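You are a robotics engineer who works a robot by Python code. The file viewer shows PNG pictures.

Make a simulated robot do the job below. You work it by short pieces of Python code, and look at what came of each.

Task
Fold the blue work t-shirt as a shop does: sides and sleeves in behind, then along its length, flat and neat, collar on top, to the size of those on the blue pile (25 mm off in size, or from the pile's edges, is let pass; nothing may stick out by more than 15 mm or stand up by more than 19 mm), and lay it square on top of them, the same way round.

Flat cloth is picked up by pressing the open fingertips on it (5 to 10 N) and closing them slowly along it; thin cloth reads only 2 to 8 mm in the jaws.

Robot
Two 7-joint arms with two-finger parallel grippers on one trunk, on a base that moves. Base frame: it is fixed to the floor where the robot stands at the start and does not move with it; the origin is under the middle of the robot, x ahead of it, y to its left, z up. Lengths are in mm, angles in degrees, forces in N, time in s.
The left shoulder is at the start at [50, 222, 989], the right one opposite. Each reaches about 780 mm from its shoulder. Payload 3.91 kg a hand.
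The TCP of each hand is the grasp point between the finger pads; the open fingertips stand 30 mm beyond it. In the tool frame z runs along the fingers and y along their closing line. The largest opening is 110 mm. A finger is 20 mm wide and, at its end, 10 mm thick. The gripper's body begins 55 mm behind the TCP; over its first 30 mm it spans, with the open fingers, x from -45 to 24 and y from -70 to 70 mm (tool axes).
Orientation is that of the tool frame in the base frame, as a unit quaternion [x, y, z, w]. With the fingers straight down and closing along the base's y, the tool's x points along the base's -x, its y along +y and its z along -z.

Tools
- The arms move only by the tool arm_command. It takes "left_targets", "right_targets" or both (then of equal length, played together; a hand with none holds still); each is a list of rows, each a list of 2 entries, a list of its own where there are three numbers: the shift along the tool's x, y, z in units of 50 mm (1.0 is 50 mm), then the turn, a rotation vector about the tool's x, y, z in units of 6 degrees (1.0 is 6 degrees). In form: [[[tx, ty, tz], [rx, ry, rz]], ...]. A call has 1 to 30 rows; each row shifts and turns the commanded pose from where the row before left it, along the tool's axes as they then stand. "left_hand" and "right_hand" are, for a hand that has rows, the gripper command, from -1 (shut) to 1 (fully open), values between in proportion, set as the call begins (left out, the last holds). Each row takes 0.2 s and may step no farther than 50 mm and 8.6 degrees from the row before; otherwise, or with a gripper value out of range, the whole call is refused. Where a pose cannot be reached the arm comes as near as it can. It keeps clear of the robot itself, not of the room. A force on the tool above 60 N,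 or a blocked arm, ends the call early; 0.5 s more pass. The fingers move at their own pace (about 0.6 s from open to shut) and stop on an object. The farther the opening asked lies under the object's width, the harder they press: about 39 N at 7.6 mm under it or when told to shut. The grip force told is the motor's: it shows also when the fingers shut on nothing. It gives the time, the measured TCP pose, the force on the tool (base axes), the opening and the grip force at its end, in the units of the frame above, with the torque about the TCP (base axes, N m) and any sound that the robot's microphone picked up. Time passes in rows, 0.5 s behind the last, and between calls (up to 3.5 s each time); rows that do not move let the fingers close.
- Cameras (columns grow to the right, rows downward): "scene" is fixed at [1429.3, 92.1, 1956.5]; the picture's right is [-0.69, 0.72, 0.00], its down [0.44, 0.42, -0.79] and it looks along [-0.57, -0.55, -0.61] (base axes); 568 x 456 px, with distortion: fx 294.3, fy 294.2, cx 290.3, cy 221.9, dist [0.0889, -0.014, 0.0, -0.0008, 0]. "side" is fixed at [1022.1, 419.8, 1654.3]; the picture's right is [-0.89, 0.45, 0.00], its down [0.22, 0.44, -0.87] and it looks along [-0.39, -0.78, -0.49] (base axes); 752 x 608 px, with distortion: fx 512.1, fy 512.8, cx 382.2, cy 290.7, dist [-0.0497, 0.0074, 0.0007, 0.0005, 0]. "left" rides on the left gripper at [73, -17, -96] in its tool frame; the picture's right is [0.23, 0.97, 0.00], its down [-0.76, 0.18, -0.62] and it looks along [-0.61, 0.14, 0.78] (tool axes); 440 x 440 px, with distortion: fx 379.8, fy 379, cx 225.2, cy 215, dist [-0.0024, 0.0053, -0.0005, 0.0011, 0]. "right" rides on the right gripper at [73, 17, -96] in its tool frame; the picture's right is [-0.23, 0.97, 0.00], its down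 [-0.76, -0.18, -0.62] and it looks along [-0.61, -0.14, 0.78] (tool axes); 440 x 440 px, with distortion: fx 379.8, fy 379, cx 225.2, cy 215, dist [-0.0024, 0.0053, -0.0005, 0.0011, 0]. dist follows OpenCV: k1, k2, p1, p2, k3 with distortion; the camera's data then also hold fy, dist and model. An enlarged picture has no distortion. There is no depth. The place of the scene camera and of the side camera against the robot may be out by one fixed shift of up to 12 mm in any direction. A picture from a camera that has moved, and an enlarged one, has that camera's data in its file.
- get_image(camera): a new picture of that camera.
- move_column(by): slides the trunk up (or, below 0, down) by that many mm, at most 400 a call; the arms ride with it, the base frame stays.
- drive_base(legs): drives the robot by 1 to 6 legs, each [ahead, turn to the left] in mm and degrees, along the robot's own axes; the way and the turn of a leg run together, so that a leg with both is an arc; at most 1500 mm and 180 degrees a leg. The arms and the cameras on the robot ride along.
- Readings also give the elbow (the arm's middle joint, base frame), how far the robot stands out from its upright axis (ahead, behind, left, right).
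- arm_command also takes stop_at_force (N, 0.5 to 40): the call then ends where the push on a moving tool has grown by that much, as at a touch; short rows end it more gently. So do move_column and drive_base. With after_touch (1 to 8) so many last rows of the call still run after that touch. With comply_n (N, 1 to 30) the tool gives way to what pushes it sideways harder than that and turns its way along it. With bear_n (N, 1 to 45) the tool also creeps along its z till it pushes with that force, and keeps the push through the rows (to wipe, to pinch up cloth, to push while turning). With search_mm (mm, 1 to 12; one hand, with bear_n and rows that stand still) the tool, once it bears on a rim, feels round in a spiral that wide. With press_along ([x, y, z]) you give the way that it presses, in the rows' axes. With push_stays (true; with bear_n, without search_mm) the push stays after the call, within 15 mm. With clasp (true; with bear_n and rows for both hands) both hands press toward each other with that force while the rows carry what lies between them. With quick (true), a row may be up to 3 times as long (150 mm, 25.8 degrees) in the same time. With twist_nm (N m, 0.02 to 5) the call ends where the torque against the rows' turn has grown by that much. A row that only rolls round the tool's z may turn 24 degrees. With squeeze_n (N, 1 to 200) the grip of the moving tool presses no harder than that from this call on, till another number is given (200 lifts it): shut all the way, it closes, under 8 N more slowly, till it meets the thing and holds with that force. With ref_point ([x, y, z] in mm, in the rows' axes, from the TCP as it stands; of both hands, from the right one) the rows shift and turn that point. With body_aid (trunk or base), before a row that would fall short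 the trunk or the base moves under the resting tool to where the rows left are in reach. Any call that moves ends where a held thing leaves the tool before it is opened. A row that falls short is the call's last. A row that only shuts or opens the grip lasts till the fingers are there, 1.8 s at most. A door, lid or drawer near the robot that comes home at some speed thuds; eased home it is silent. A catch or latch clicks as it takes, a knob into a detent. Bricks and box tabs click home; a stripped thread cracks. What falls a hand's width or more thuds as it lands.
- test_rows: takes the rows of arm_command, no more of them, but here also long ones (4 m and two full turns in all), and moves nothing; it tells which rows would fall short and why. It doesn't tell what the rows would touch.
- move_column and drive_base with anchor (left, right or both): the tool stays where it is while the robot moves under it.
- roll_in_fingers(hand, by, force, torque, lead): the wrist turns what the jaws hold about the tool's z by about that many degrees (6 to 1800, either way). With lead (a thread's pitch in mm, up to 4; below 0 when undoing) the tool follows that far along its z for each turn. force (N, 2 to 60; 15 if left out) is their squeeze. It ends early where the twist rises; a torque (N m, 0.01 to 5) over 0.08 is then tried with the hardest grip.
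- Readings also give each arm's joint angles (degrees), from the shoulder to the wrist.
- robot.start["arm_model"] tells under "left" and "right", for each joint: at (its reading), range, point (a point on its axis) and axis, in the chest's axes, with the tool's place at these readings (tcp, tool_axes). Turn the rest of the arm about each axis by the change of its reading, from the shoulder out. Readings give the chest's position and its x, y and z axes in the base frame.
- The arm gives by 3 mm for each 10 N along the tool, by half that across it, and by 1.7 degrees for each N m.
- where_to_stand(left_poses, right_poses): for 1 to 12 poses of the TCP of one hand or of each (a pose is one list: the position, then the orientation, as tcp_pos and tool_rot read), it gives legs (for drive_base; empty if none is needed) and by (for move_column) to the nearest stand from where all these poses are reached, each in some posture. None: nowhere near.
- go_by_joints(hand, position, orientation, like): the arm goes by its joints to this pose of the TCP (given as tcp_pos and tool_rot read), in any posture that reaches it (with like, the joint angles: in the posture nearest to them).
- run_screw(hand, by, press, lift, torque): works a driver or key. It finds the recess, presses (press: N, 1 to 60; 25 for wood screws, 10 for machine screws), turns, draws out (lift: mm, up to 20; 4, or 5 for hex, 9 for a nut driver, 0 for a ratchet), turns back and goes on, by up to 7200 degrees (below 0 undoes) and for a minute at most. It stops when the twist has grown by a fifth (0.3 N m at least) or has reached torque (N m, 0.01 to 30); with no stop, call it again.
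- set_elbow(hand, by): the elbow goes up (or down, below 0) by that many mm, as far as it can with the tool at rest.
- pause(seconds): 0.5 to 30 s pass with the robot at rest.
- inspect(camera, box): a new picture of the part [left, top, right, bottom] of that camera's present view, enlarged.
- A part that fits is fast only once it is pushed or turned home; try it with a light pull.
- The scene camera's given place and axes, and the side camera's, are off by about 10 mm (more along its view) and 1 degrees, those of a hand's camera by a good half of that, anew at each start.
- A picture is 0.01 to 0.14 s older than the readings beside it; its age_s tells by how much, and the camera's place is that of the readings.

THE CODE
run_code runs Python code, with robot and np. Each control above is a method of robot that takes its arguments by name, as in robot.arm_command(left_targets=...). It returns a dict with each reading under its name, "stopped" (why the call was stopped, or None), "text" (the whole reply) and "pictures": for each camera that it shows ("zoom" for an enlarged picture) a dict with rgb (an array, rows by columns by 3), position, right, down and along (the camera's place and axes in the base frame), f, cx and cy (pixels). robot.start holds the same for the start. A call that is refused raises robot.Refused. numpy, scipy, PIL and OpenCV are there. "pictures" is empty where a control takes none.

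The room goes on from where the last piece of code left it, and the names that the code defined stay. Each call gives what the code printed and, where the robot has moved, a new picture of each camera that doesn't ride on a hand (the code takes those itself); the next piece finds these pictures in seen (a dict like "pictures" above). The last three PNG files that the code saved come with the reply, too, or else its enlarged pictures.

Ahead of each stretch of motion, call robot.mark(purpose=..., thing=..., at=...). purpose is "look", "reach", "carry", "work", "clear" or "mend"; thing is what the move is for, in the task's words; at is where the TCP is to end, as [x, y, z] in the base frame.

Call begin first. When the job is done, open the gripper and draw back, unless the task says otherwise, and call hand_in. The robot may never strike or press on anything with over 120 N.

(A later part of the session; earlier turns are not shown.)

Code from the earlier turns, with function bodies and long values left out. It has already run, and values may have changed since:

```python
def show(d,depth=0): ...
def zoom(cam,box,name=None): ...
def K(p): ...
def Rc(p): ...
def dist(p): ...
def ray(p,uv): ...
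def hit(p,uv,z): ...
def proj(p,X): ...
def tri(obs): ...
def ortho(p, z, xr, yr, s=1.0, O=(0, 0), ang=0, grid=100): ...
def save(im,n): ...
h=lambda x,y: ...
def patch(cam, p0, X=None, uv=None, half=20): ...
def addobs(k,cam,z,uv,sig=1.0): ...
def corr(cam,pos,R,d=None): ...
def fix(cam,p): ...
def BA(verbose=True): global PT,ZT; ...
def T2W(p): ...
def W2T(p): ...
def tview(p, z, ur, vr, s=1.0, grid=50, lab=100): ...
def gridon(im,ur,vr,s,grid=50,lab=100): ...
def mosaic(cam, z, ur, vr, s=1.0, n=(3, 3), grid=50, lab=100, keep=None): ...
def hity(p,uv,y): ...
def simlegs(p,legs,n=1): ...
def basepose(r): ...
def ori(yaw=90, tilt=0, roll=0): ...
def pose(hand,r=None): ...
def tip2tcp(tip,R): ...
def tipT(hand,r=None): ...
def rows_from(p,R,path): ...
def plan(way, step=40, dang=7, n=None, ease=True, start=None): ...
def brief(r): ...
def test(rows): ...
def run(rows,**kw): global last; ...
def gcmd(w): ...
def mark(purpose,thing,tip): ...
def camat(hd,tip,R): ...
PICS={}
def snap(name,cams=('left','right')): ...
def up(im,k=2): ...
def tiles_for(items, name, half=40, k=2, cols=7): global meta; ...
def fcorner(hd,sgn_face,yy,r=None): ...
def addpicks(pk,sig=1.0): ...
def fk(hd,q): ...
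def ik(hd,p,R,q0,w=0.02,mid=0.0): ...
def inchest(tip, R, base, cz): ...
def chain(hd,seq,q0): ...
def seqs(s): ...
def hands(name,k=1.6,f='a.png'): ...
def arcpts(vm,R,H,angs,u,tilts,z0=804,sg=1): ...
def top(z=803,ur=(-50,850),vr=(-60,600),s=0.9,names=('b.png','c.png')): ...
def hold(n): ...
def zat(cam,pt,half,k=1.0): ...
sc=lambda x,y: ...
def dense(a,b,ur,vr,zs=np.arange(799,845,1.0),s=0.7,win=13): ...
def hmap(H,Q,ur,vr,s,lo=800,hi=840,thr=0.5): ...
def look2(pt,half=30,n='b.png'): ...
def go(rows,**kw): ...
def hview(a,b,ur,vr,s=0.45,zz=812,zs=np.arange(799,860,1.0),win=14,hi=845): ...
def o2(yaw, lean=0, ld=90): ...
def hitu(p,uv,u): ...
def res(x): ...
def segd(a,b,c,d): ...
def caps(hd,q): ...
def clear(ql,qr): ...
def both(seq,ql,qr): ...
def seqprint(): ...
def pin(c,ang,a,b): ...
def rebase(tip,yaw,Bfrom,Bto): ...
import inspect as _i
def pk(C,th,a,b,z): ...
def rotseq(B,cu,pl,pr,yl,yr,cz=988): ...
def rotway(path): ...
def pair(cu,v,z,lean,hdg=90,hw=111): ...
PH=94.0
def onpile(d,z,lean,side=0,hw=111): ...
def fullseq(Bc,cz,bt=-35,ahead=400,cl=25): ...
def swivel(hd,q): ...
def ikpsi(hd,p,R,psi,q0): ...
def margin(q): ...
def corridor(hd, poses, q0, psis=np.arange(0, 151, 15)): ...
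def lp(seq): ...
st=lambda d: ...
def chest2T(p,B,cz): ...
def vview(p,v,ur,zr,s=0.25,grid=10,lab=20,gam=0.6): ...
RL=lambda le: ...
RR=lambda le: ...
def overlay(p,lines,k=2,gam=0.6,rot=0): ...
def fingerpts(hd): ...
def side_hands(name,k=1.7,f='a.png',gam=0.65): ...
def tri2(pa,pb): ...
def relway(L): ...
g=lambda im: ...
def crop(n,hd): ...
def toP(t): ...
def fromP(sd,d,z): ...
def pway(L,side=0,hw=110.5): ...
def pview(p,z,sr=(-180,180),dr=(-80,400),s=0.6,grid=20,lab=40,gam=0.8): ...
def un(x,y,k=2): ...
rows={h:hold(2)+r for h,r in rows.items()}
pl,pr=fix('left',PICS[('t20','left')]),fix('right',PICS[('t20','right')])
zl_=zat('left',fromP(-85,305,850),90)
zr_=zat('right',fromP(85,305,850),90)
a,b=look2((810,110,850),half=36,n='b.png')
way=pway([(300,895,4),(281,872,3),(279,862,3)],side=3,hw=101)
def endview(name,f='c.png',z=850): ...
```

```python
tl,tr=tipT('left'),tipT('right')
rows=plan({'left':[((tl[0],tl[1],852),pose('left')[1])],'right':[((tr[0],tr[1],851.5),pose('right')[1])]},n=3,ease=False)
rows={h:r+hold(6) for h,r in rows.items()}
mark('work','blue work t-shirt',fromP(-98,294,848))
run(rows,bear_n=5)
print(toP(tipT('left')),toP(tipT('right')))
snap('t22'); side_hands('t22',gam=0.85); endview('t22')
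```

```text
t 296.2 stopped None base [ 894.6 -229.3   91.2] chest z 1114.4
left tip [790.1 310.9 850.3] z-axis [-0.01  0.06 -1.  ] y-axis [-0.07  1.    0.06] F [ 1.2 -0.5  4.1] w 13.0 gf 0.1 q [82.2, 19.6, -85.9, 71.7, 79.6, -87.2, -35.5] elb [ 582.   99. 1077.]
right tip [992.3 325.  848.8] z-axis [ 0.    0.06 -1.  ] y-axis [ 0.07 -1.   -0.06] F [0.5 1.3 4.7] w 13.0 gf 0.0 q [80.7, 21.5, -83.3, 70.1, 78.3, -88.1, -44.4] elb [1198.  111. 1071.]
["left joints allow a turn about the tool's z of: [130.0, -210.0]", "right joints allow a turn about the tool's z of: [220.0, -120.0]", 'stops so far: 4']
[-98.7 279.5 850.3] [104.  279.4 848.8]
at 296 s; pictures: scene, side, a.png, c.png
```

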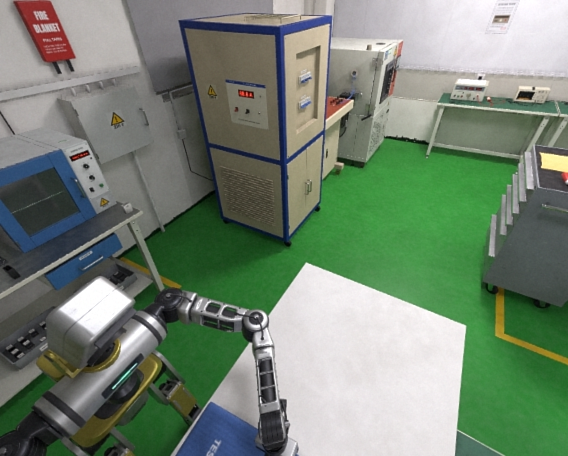

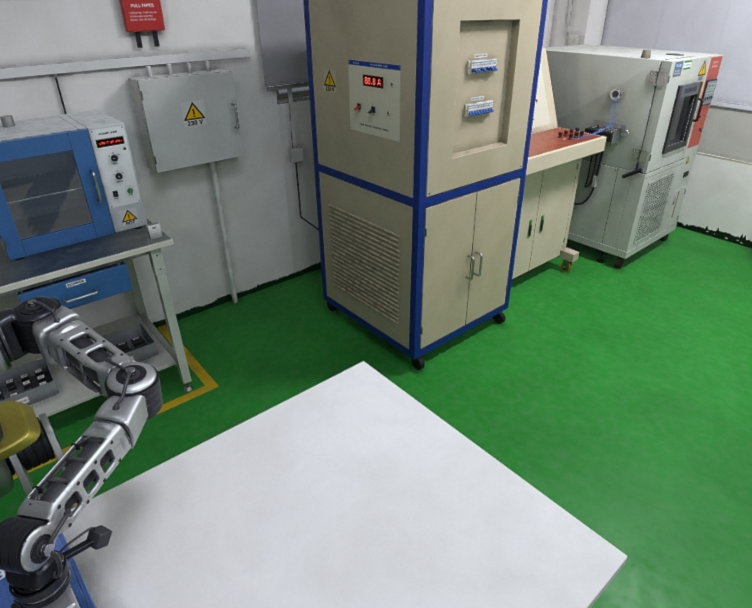

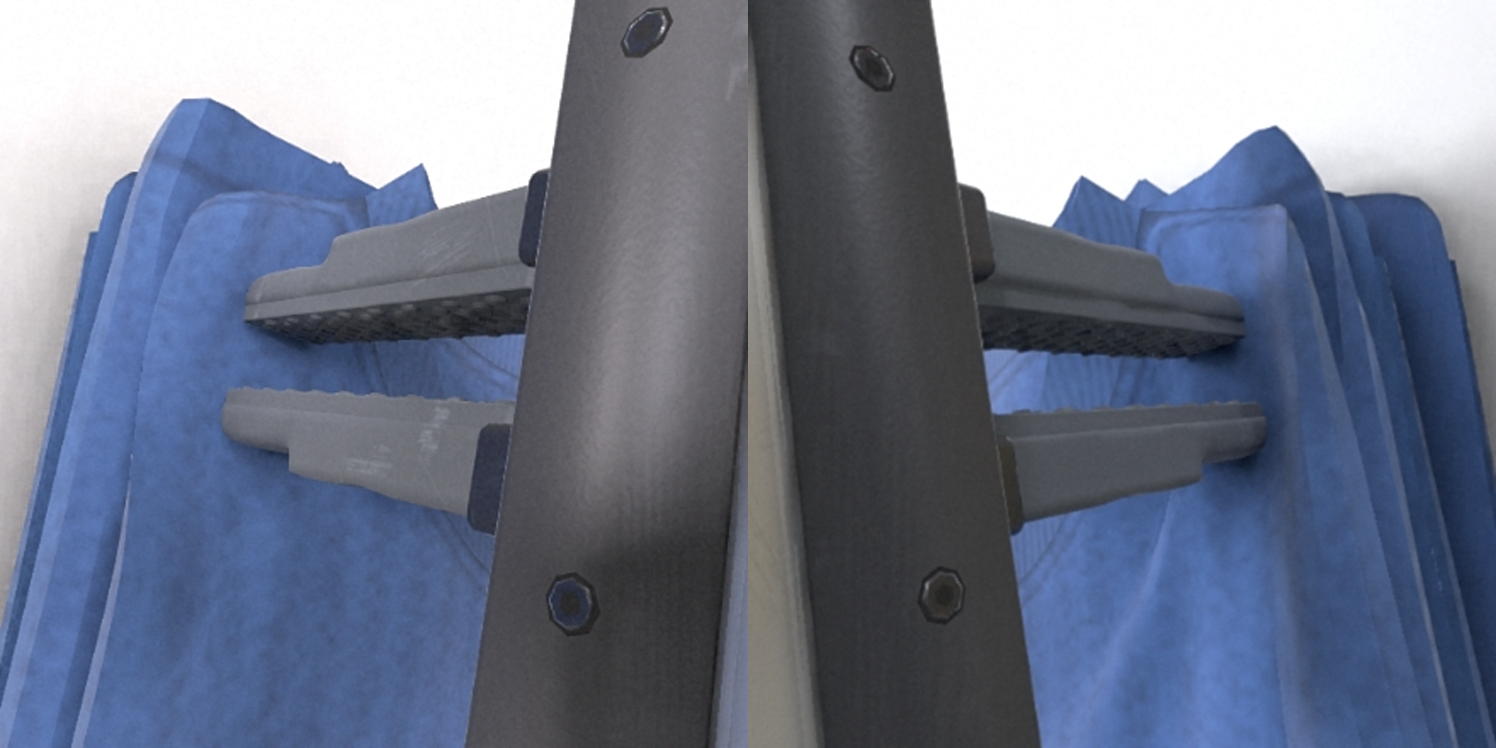

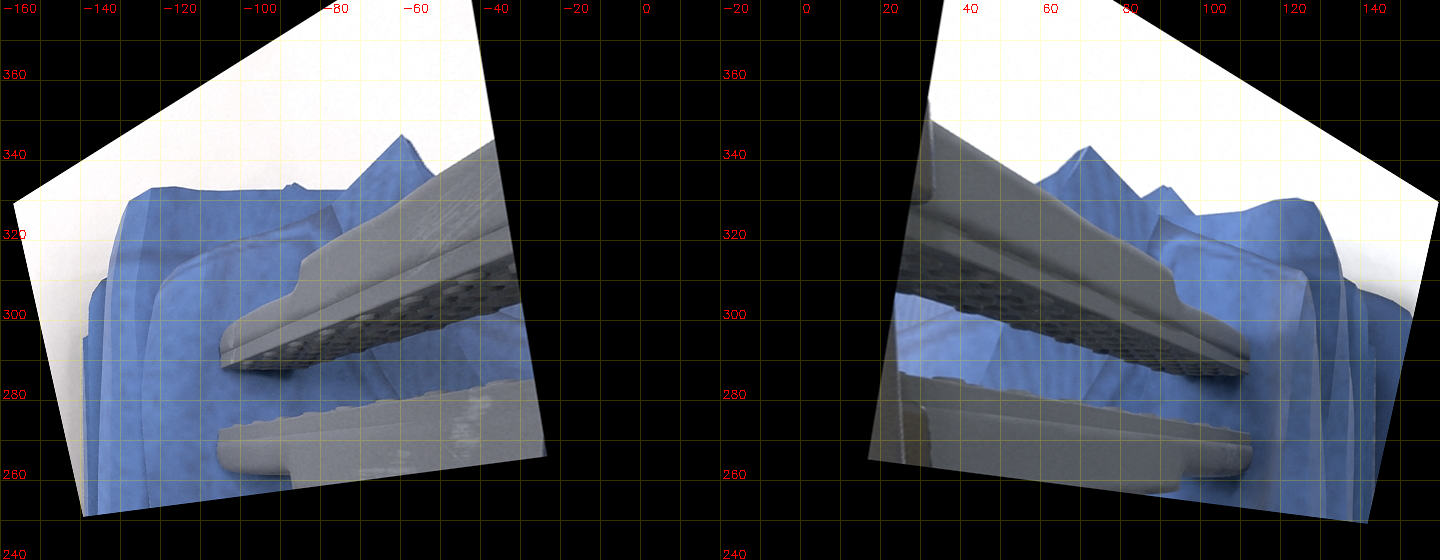

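```python
dirP=np.array([np.cos(np.radians(PH)),np.sin(np.radians(PH)),0])
def nudge(dl,dr,n=4): return plan({'left':[(tipT('left')+dirP*dl,pose('left')[1])],'right':[(tipT('right')+dirP*dr,pose('right')[1])]},n=n,ease=False)
run(nudge(8,8),bear_n=5)
print(toP(tipT('left')),toP(tipT('right')))
snap('t23'); side_hands('t23',gam=0.85); endview('t23')
a=zat('scene',(850,80,850),55); save(pview(a,850,(-180,60),(-60,160),0.4),'b.png')
```

```text
t 297.5 stopped None base [ 894.6 -229.3   91.2] chest z 1114.3
left tip [789.6 318.6 849.5] z-axis [-0.01  0.06 -1.  ] y-axis [-0.07  1.    0.06] F [ 0.6 -3.   2.8] w 13.0 gf 0.1 q [82.2, 18.4, -85.8, 68.7, 79.7, -87.0, -37.3] elb [ 588.  101. 1077.]
right tip [990.9 331.1 849. ] z-axis [ 0.    0.05 -1.  ] y-axis [ 0.07 -1.   -0.05] F [ 0.  -2.2  4.6] w 13.3 gf 0.1 q [80.9, 20.1, -83.2, 67.1, 78.5, -88.2, -46.1] elb [1191.  113. 1071.]
["left joints allow a turn about the tool's z of: [130.0, -210.0]", "right joints allow a turn about the tool's z of: [220.0, -120.0]", 'stops so far: 4']
[-98.6 287.2 849.5] [103.1 285.7 849. ]
at 298 s; pictures: scene, side, a.png, c.png, b.png
```

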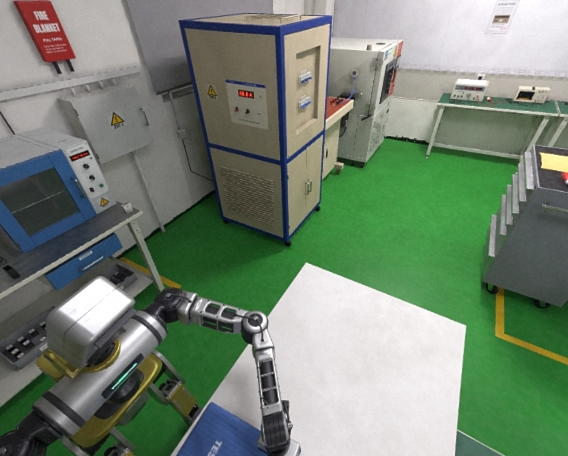

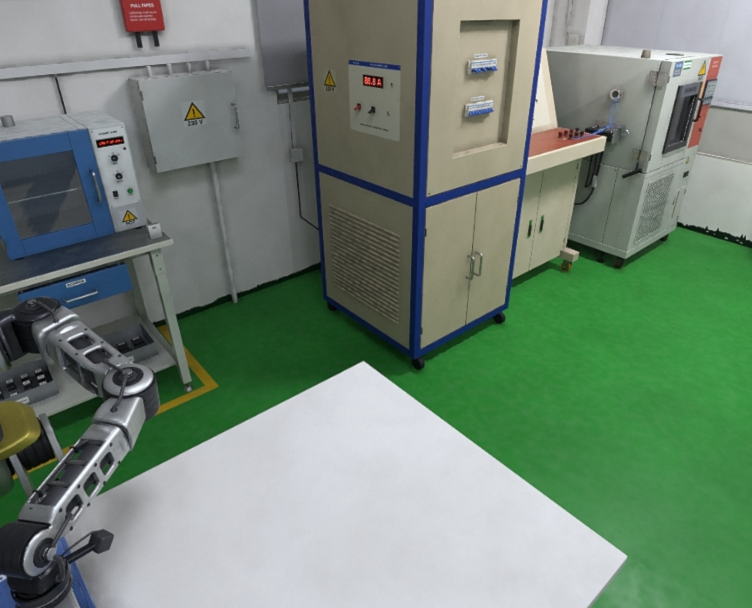

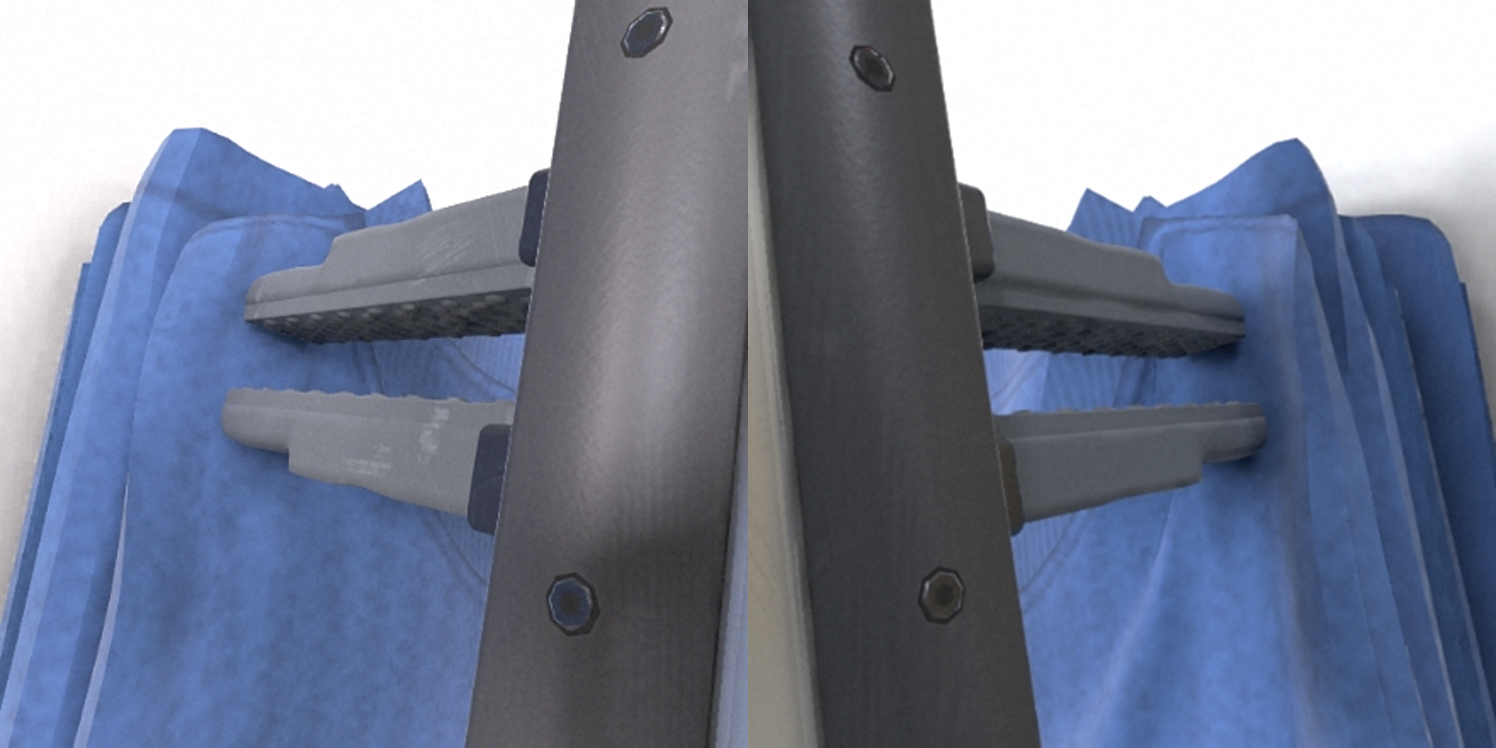

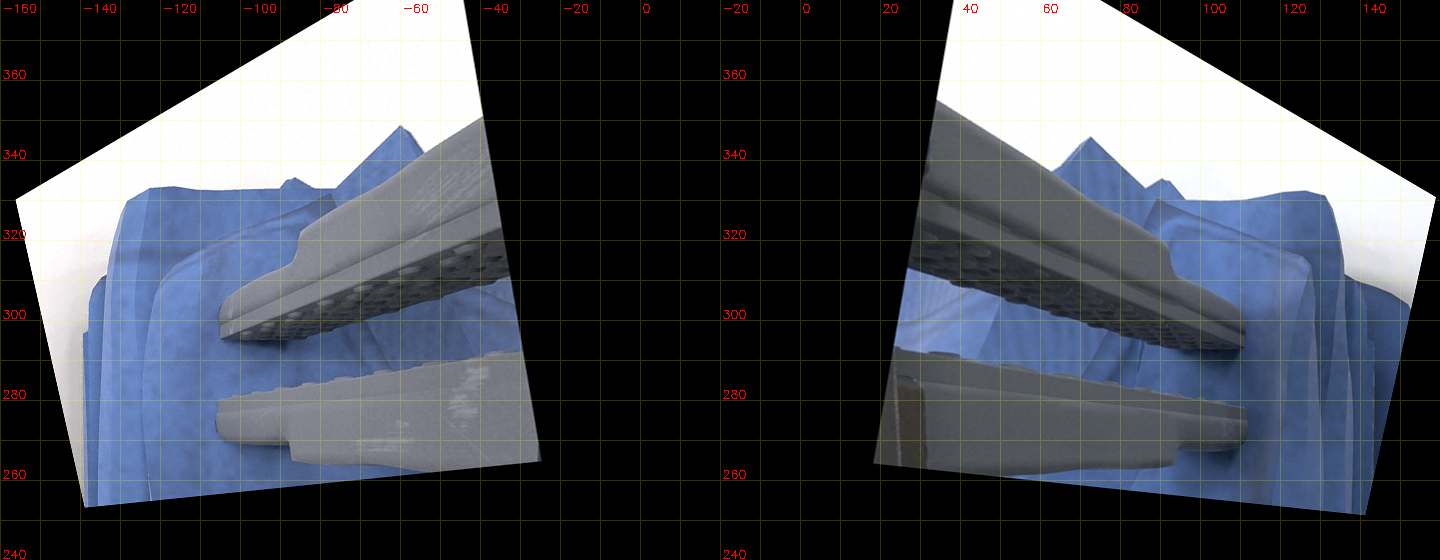

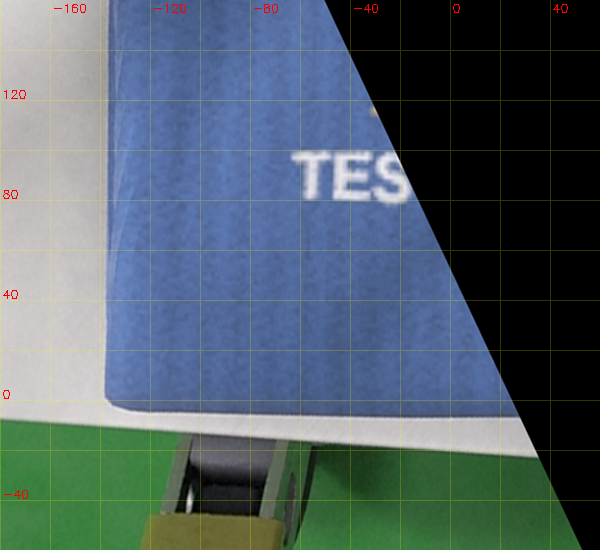

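```python
rows=nudge(11,9,n=5); rows={h:hold(2)+r for h,r in rows.items()}
run(rows,bear_n=6.5)
print(toP(tipT('left')),toP(tipT('right')))
snap('t24'); side_hands('t24',gam=0.85); endview('t24')
a=zat('scene',(850,80,850),55); save(pview(a,850,(-180,60),(-60,160),0.4),'b.png')
```

```text
t 299.3 stopped None base [ 894.6 -229.2   91.2] chest z 1114.3
left tip [789.7 328.6 847.9] z-axis [-0.01  0.06 -1.  ] y-axis [-0.07  1.    0.06] F [ 0.3 -5.6  5.4] w 13.3 gf 1.1 q [82.1, 16.6, -85.5, 64.5, 79.6, -86.8, -39.8] elb [ 597.  104. 1076.]
right tip [990.1 340.2 848.6] z-axis [ 0.    0.05 -1.  ] y-axis [ 0.07 -1.   -0.05] F [ 0.7 -3.3  6.5] w 13.3 gf 0.5 q [81.0, 18.5, -83.0, 63.5, 78.4, -87.9, -48.1] elb [1182.  115. 1072.]
["left joints allow a turn about the tool's z of: [130.0, -210.0]", "right joints allow a turn about the tool's z of: [220.0, -120.0]", 'stops so far: 4']
[-97.9 297.1 847.9] [102.9 294.7 848.6]
at 300 s; pictures: scene, side, a.png, c.png, b.png
```

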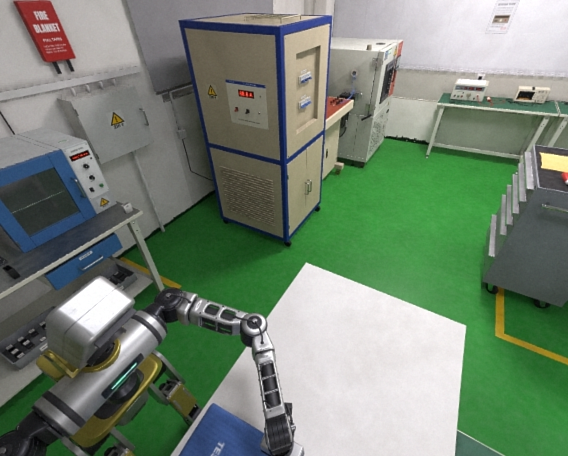

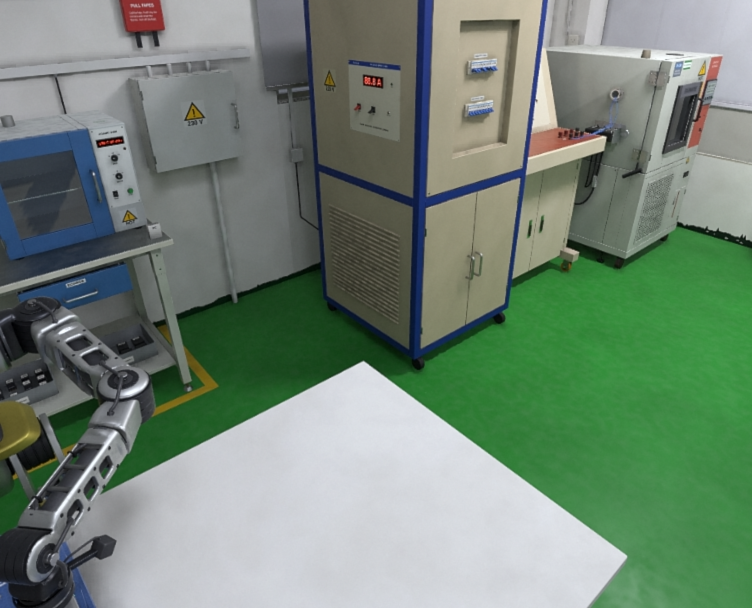

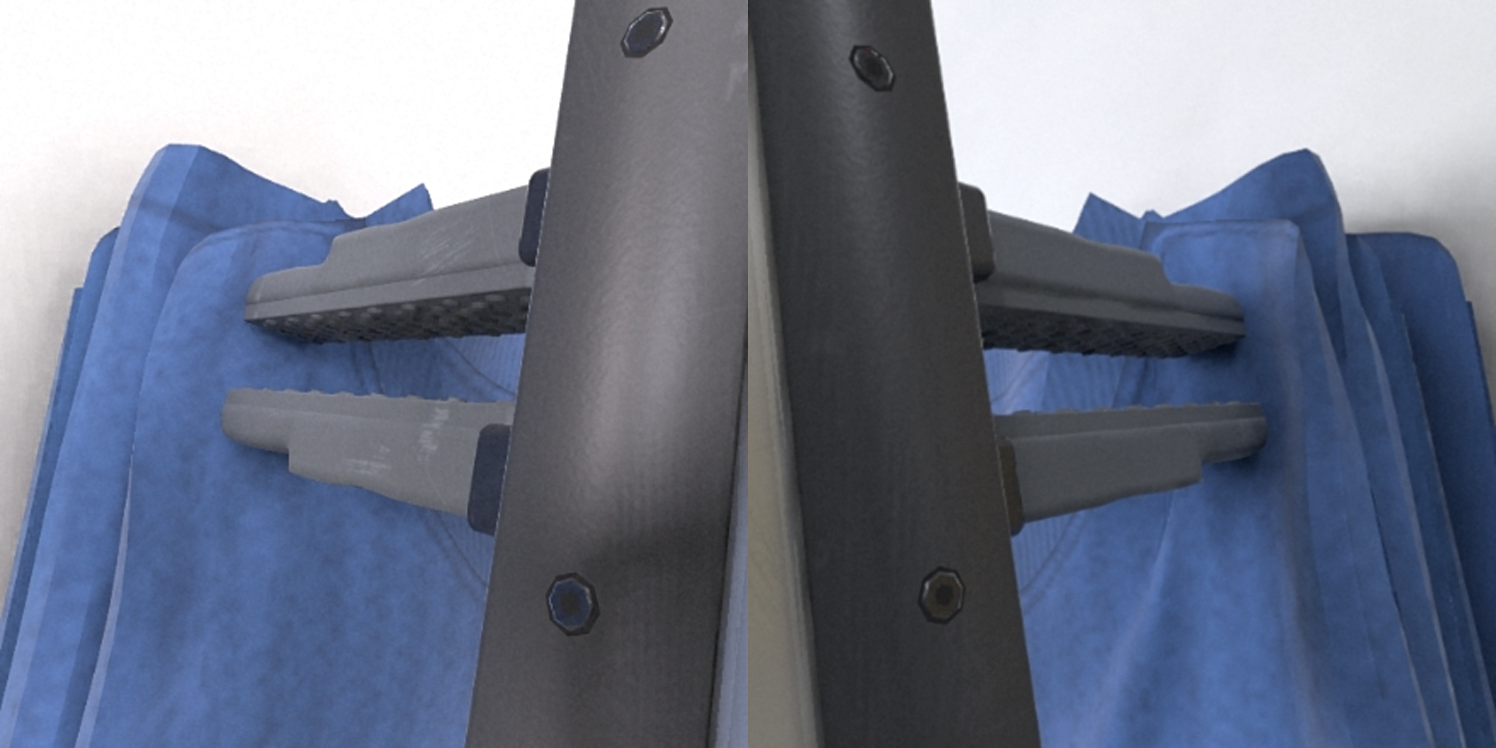

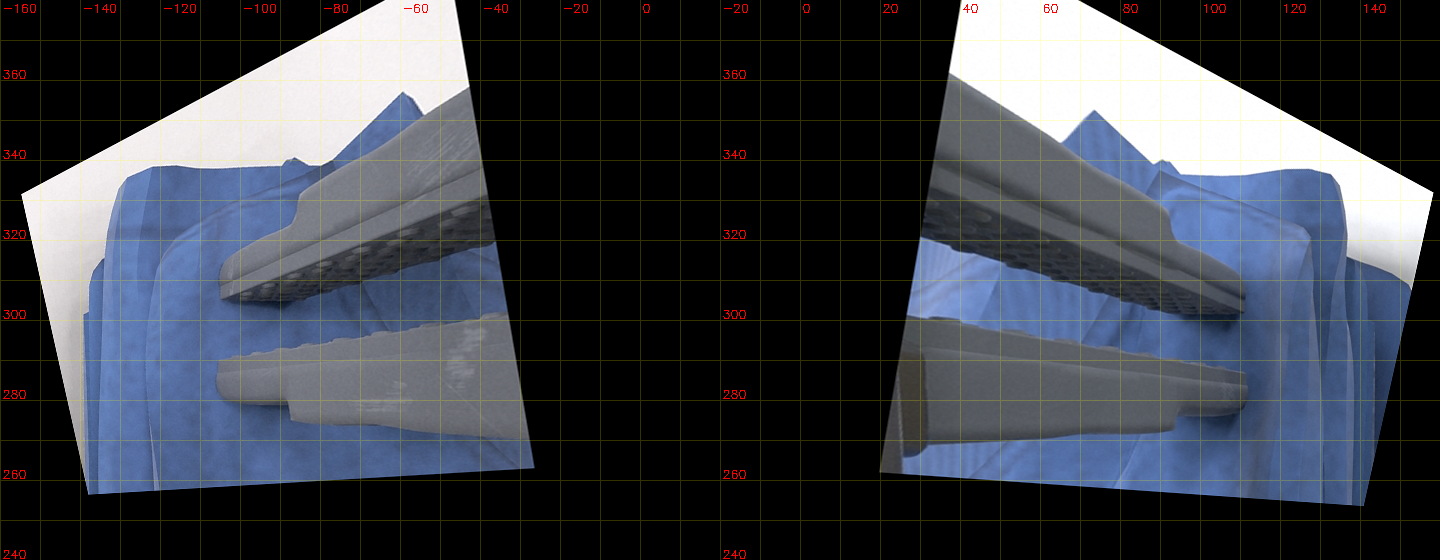

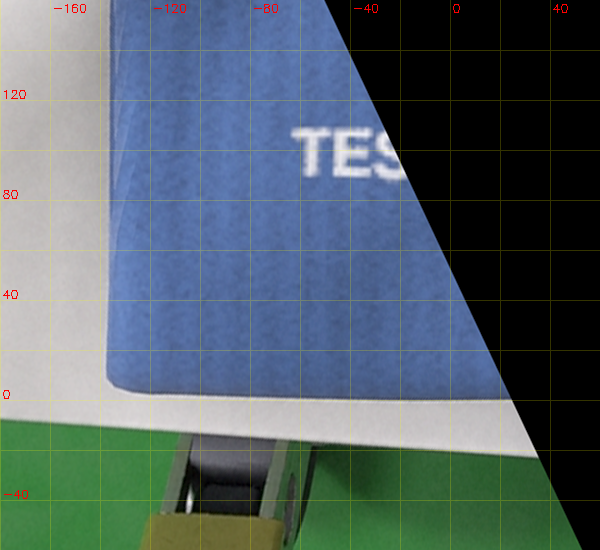

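```python
rows=nudge(12,13,n=6); rows={h:hold(2)+r for h,r in rows.items()}
run(rows,bear_n=4.8)
print(toP(tipT('left')),toP(tipT('right')))
snap('t25'); side_hands('t25',gam=0.85); endview('t25')
a=zat('scene',(850,80,850),55); save(pview(a,850,(-180,60),(-60,160),0.4),'b.png')
```

```text
t 301.6 stopped None base [ 894.6 -229.3   91.2] chest z 1114.3
left tip [788.5 341.  848.1] z-axis [-0.01  0.06 -1.  ] y-axis [-0.07  1.    0.06] F [ 0.5 -4.   3.3] w 13.3 gf 0.6 q [82.3, 14.6, -85.2, 59.5, 79.6, -86.5, -42.7] elb [ 607.  106. 1077.]
right tip [989.6 353.8 849. ] z-axis [ 0.    0.05 -1.  ] y-axis [ 0.07 -1.   -0.05] F [ 0.1 -3.9  4.5] w 13.3 gf 0.6 q [81.4, 16.1, -82.7, 57.8, 78.4, -87.5, -51.3] elb [1171.  118. 1073.]
["left joints allow a turn about the tool's z of: [130.0, -220.0]", "right joints allow a turn about the tool's z of: [230.0, -120.0]", 'stops so far: 4']
[-98.1 309.6 848.1] [103.4 308.3 849. ]
at 302 s; pictures: scene, side, a.png, c.png, b.png
```

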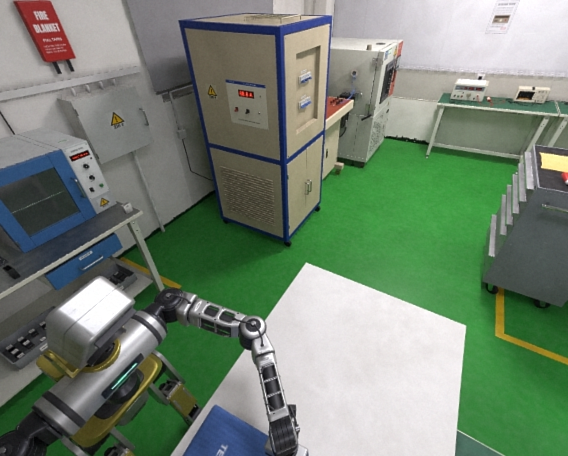

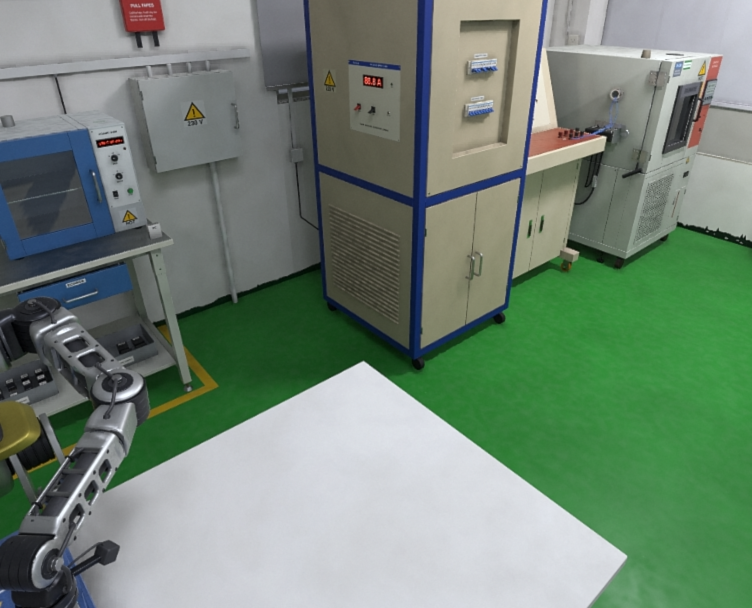

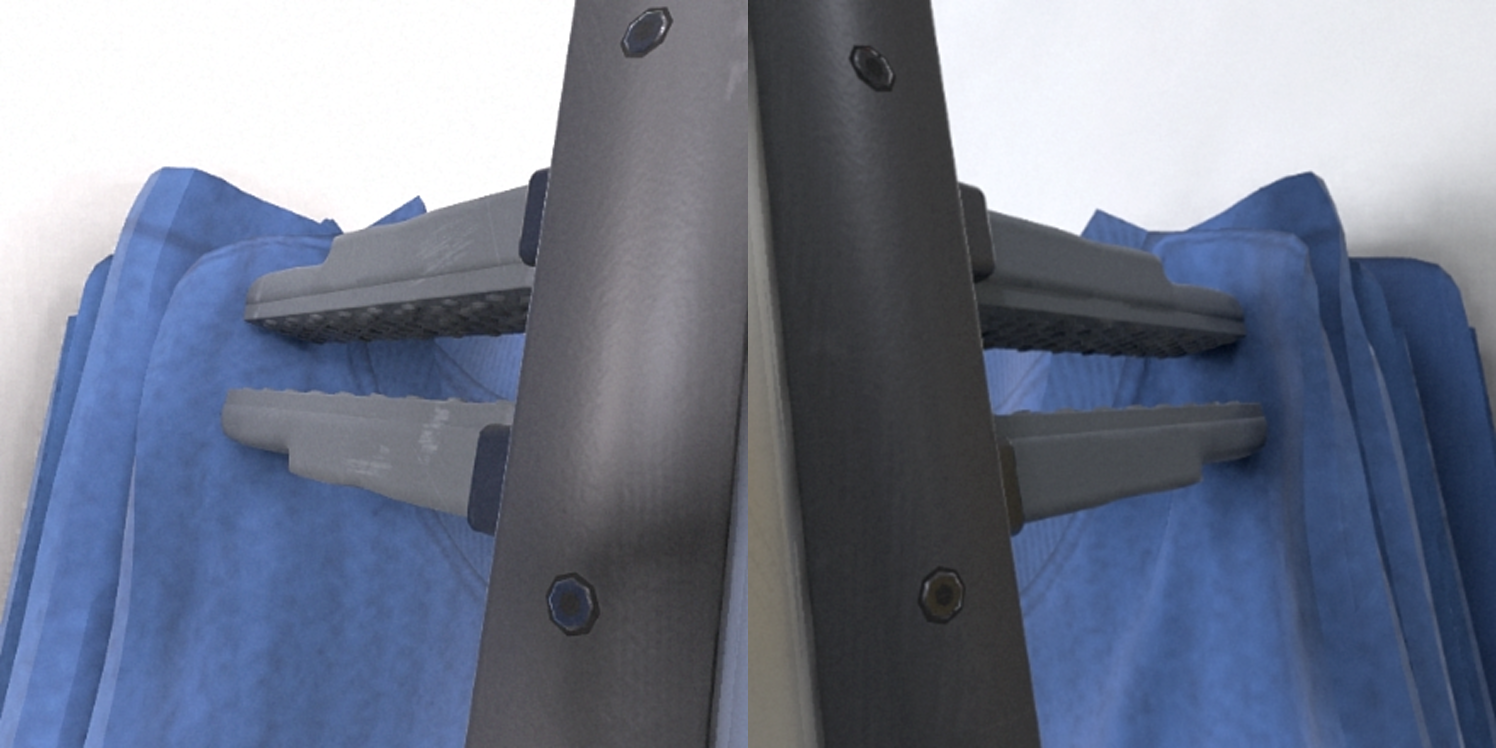

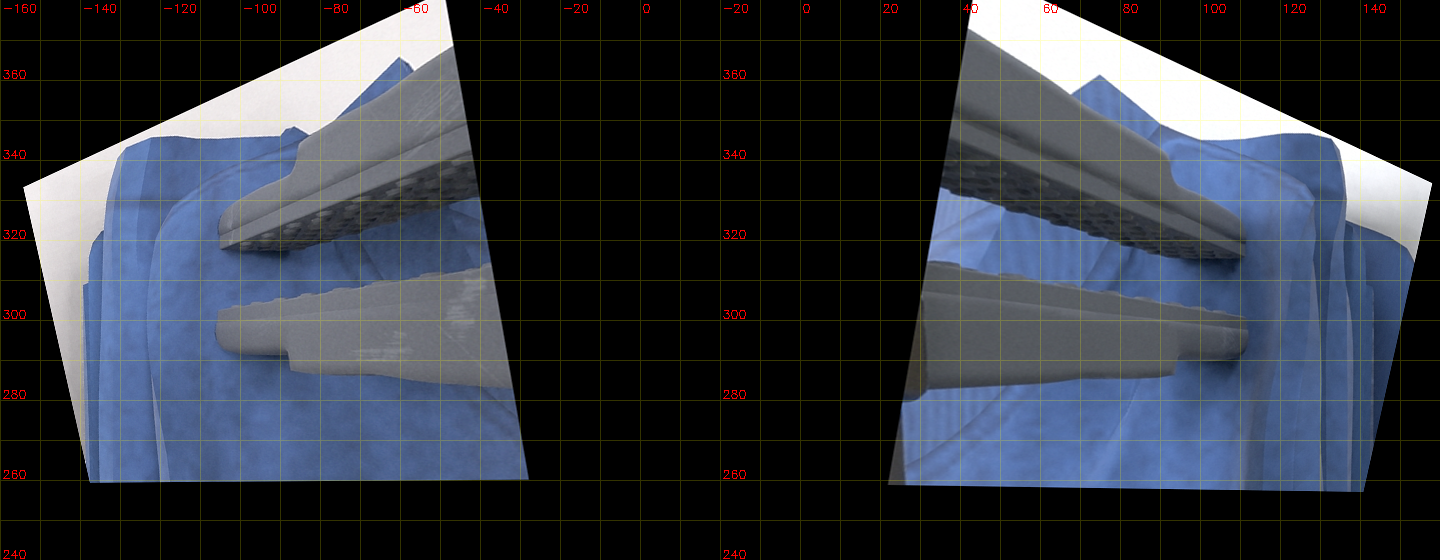

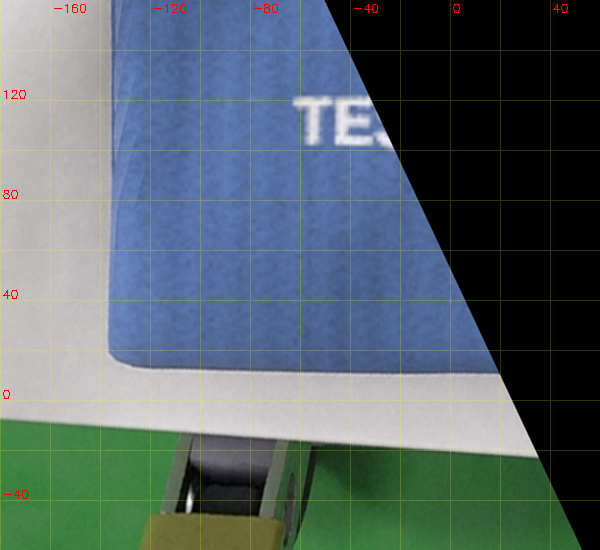

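```python
tl,tr=tipT('left'),tipT('right'); Rl,Rr=pose('left')[1],pose('right')[1]
way={'left':[(tl+dirP*1+[0,0,1.3],Rl),(tl+dirP*13+[0,0,1.3],Rl)],'right':[(tr+dirP*1+[0,0,1.3],Rr),(tr+dirP*13+[0,0,1.3],Rr)]}
run(plan(way,n=6,ease=False))
print(toP(tipT('left')),toP(tipT('right')))
snap('t26'); side_hands('t26',gam=0.85); endview('t26')
a=zat('scene',(850,80,850),55); save(pview(a,850,(-180,60),(-60,160),0.4),'b.png')
```

```text
t 303.1 stopped None base [ 894.6 -229.2   91.2] chest z 1114.3
left tip [788.  354.4 848.5] z-axis [-0.01  0.06 -1.  ] y-axis [-0.07  1.    0.06] F [-0.  -4.5  1.9] w 13.0 gf 0.4 q [82.6, 12.1, -84.9, 53.8, 79.6, -86.2, -46.0] elb [ 619.  109. 1078.]
right tip [988.8 367.3 849.7] z-axis [ 0.    0.05 -1.  ] y-axis [ 0.07 -1.   -0.05] F [ 1.8 -2.   1.9] w 13.3 gf 0.4 q [81.8, 13.2, -82.4, 51.6, 78.2, -87.2, -54.6] elb [1156.  121. 1075.]
["left joints allow a turn about the tool's z of: [120.0, -220.0]", "right joints allow a turn about the tool's z of: [230.0, -110.0]", 'stops so far: 4']
[-97.7 323.  848.5] [103.5 321.8 849.7]
at 303 s; pictures: scene, side, a.png, c.png, b.png
```

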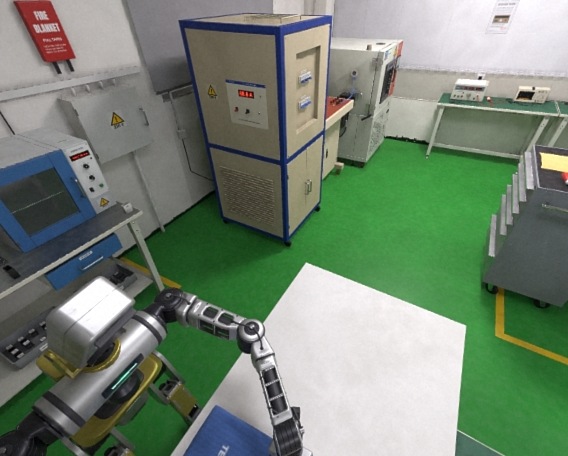

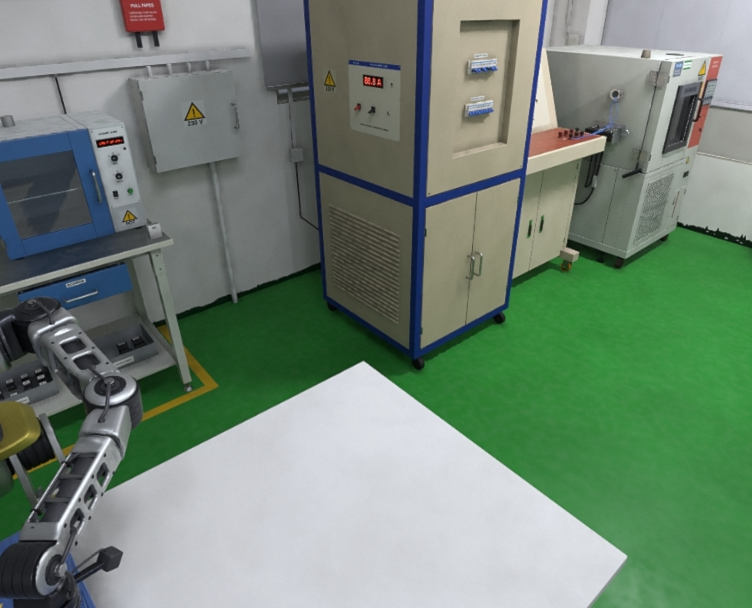

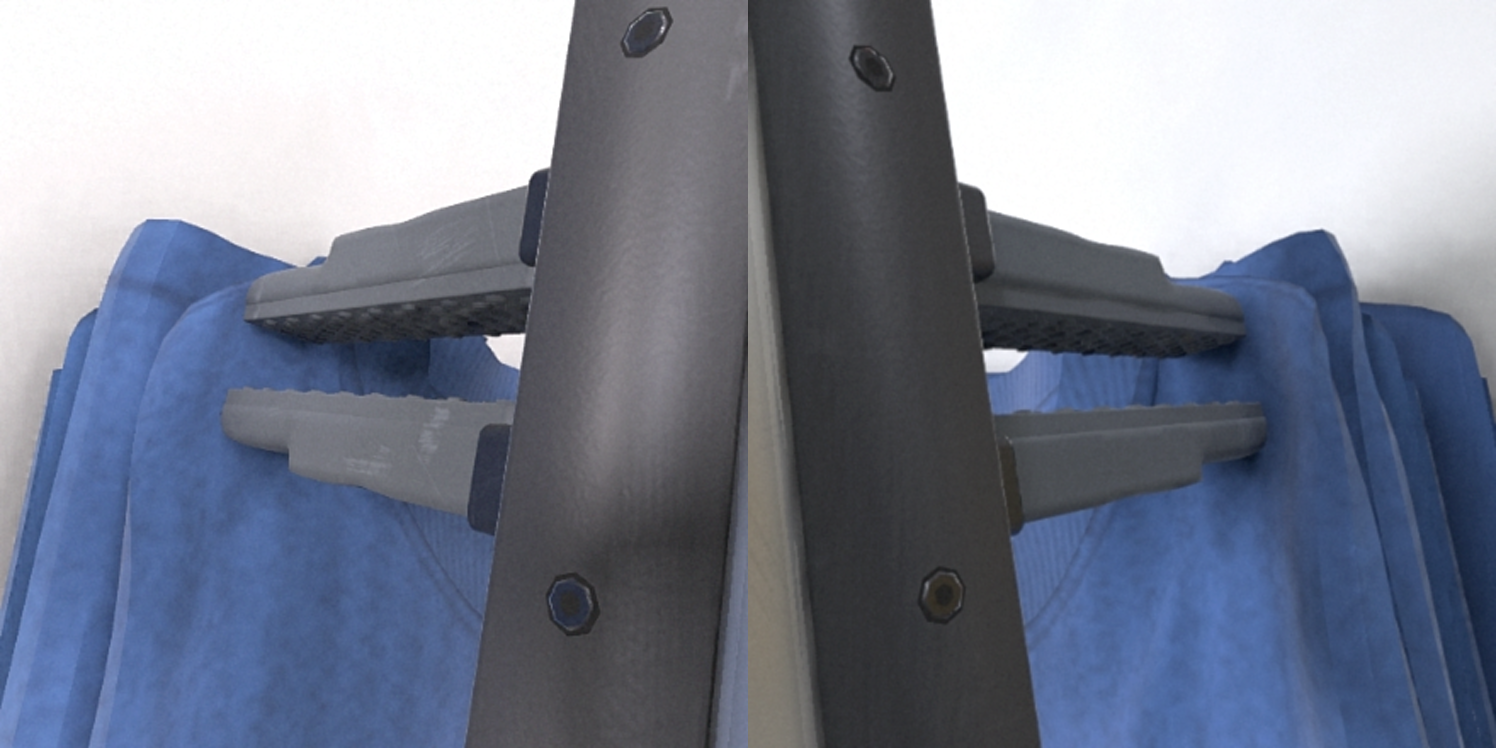

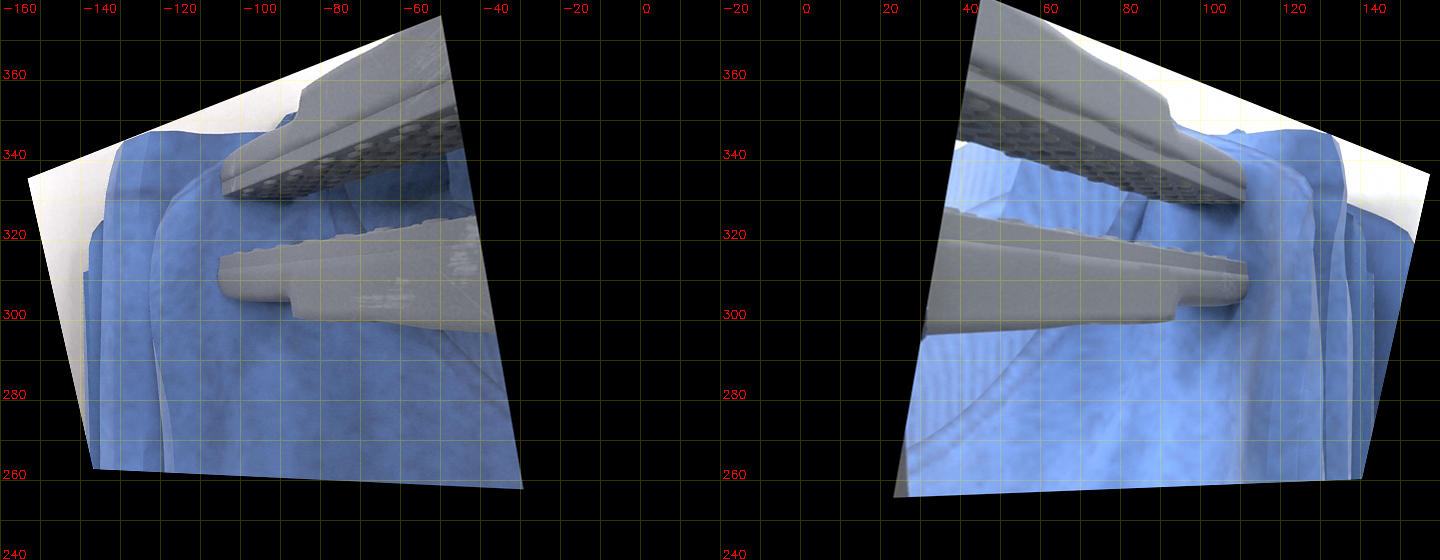

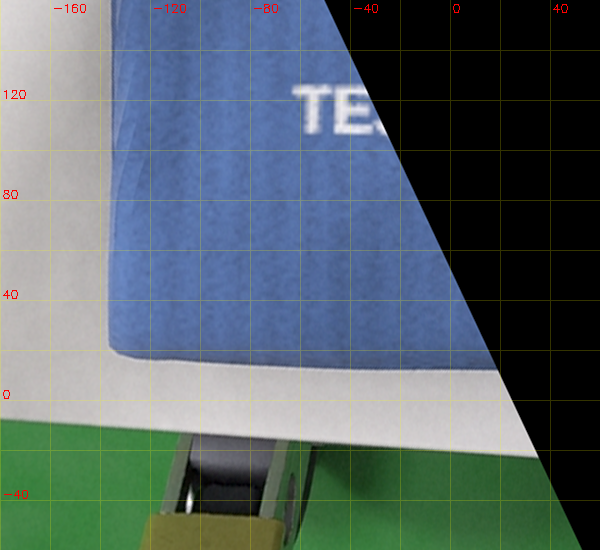

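```python
way=pway([(324,866,3.5)],side=3,hw=101); w2=pway([(338,900,4),(345,935,4)],side=3,hw=108)
mark('clear','blue work t-shirt',w2['left'][-1][0])
go(plan(way,n=2,ease=False))
go(plan(w2,step=18),left_hand=gcmd(100),right_hand=gcmd(100))
snap('t27'); side_hands('t27',gam=0.85)
zl_=zat('left',fromP(-95,320,850),110); zr_=zat('right',fromP(95,320,850),110)
save(np.hstack([pview(zl_,852,(-160,20),(260,390),0.25,10,20),pview(zr_,852,(-20,160),(260,390),0.25,10,20)]),'c.png')
a=zat('scene',(850,80,850),55); save(pview(a,850,(-180,60),(-60,160),0.4),'b.png')
```

```text
2 rows: every row is in reach
t 304.1 stopped None base [ 894.6 -229.2   91.2] chest z 1114.3
left tip [787.6 356.3 864.6] z-axis [-0.01  0.06 -1.  ] y-axis [-0.07  1.    0.06] F [-1.9 -1.3 -0.7] w 13.0 gf 0.0 q [84.0, 12.2, -84.1, 53.9, 80.0, -87.9, -46.1] elb [ 620.  110. 1086.]
right tip [989.4 370.8 865.9] z-axis [-0.01  0.06 -1.  ] y-axis [ 0.07 -1.   -0.06] F [ 0.4 -0.3 -0.3] w 13.0 gf 0.0 q [83.1, 13.5, -81.3, 51.5, 78.8, -88.4, -55.1] elb [1157.  121. 1082.]
["left joints allow a turn about the tool's z of: [120.0, -220.0]", "right joints allow a turn about the tool's z of: [230.0, -110.0]", 'stops so far: 4']
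5 rows: every row is in reach
t 305.4 stopped None base [ 894.6 -229.3   91.2] chest z 1114.3
left tip [779.  375.6 935.8] z-axis [-0.    0.06 -1.  ] y-axis [-0.07  1.    0.06] F [-1.5 -1.6 -1.3] w 99.8 gf 0.1 q [90.7, 8.9, -80.6, 44.7, 81.6, -94.2, -52.4] elb [ 636.  113. 1121.]
right tip [994.8 389.8 935.1] z-axis [-0.    0.07 -1.  ] y-axis [ 0.07 -1.   -0.07] F [-0.7 -0.  -0.7] w 99.8 gf 0.0 q [90.1, 9.7, -78.5, 42.4, 79.5, -94.2, -60.5] elb [1137.  125. 1119.]
["left joints allow a turn about the tool's z of: [120.0, -220.0]", "right joints allow a turn about the tool's z of: [230.0, -110.0]", 'stops so far: 4']
at 305 s; pictures: scene, side, a.png, c.png, b.png
```

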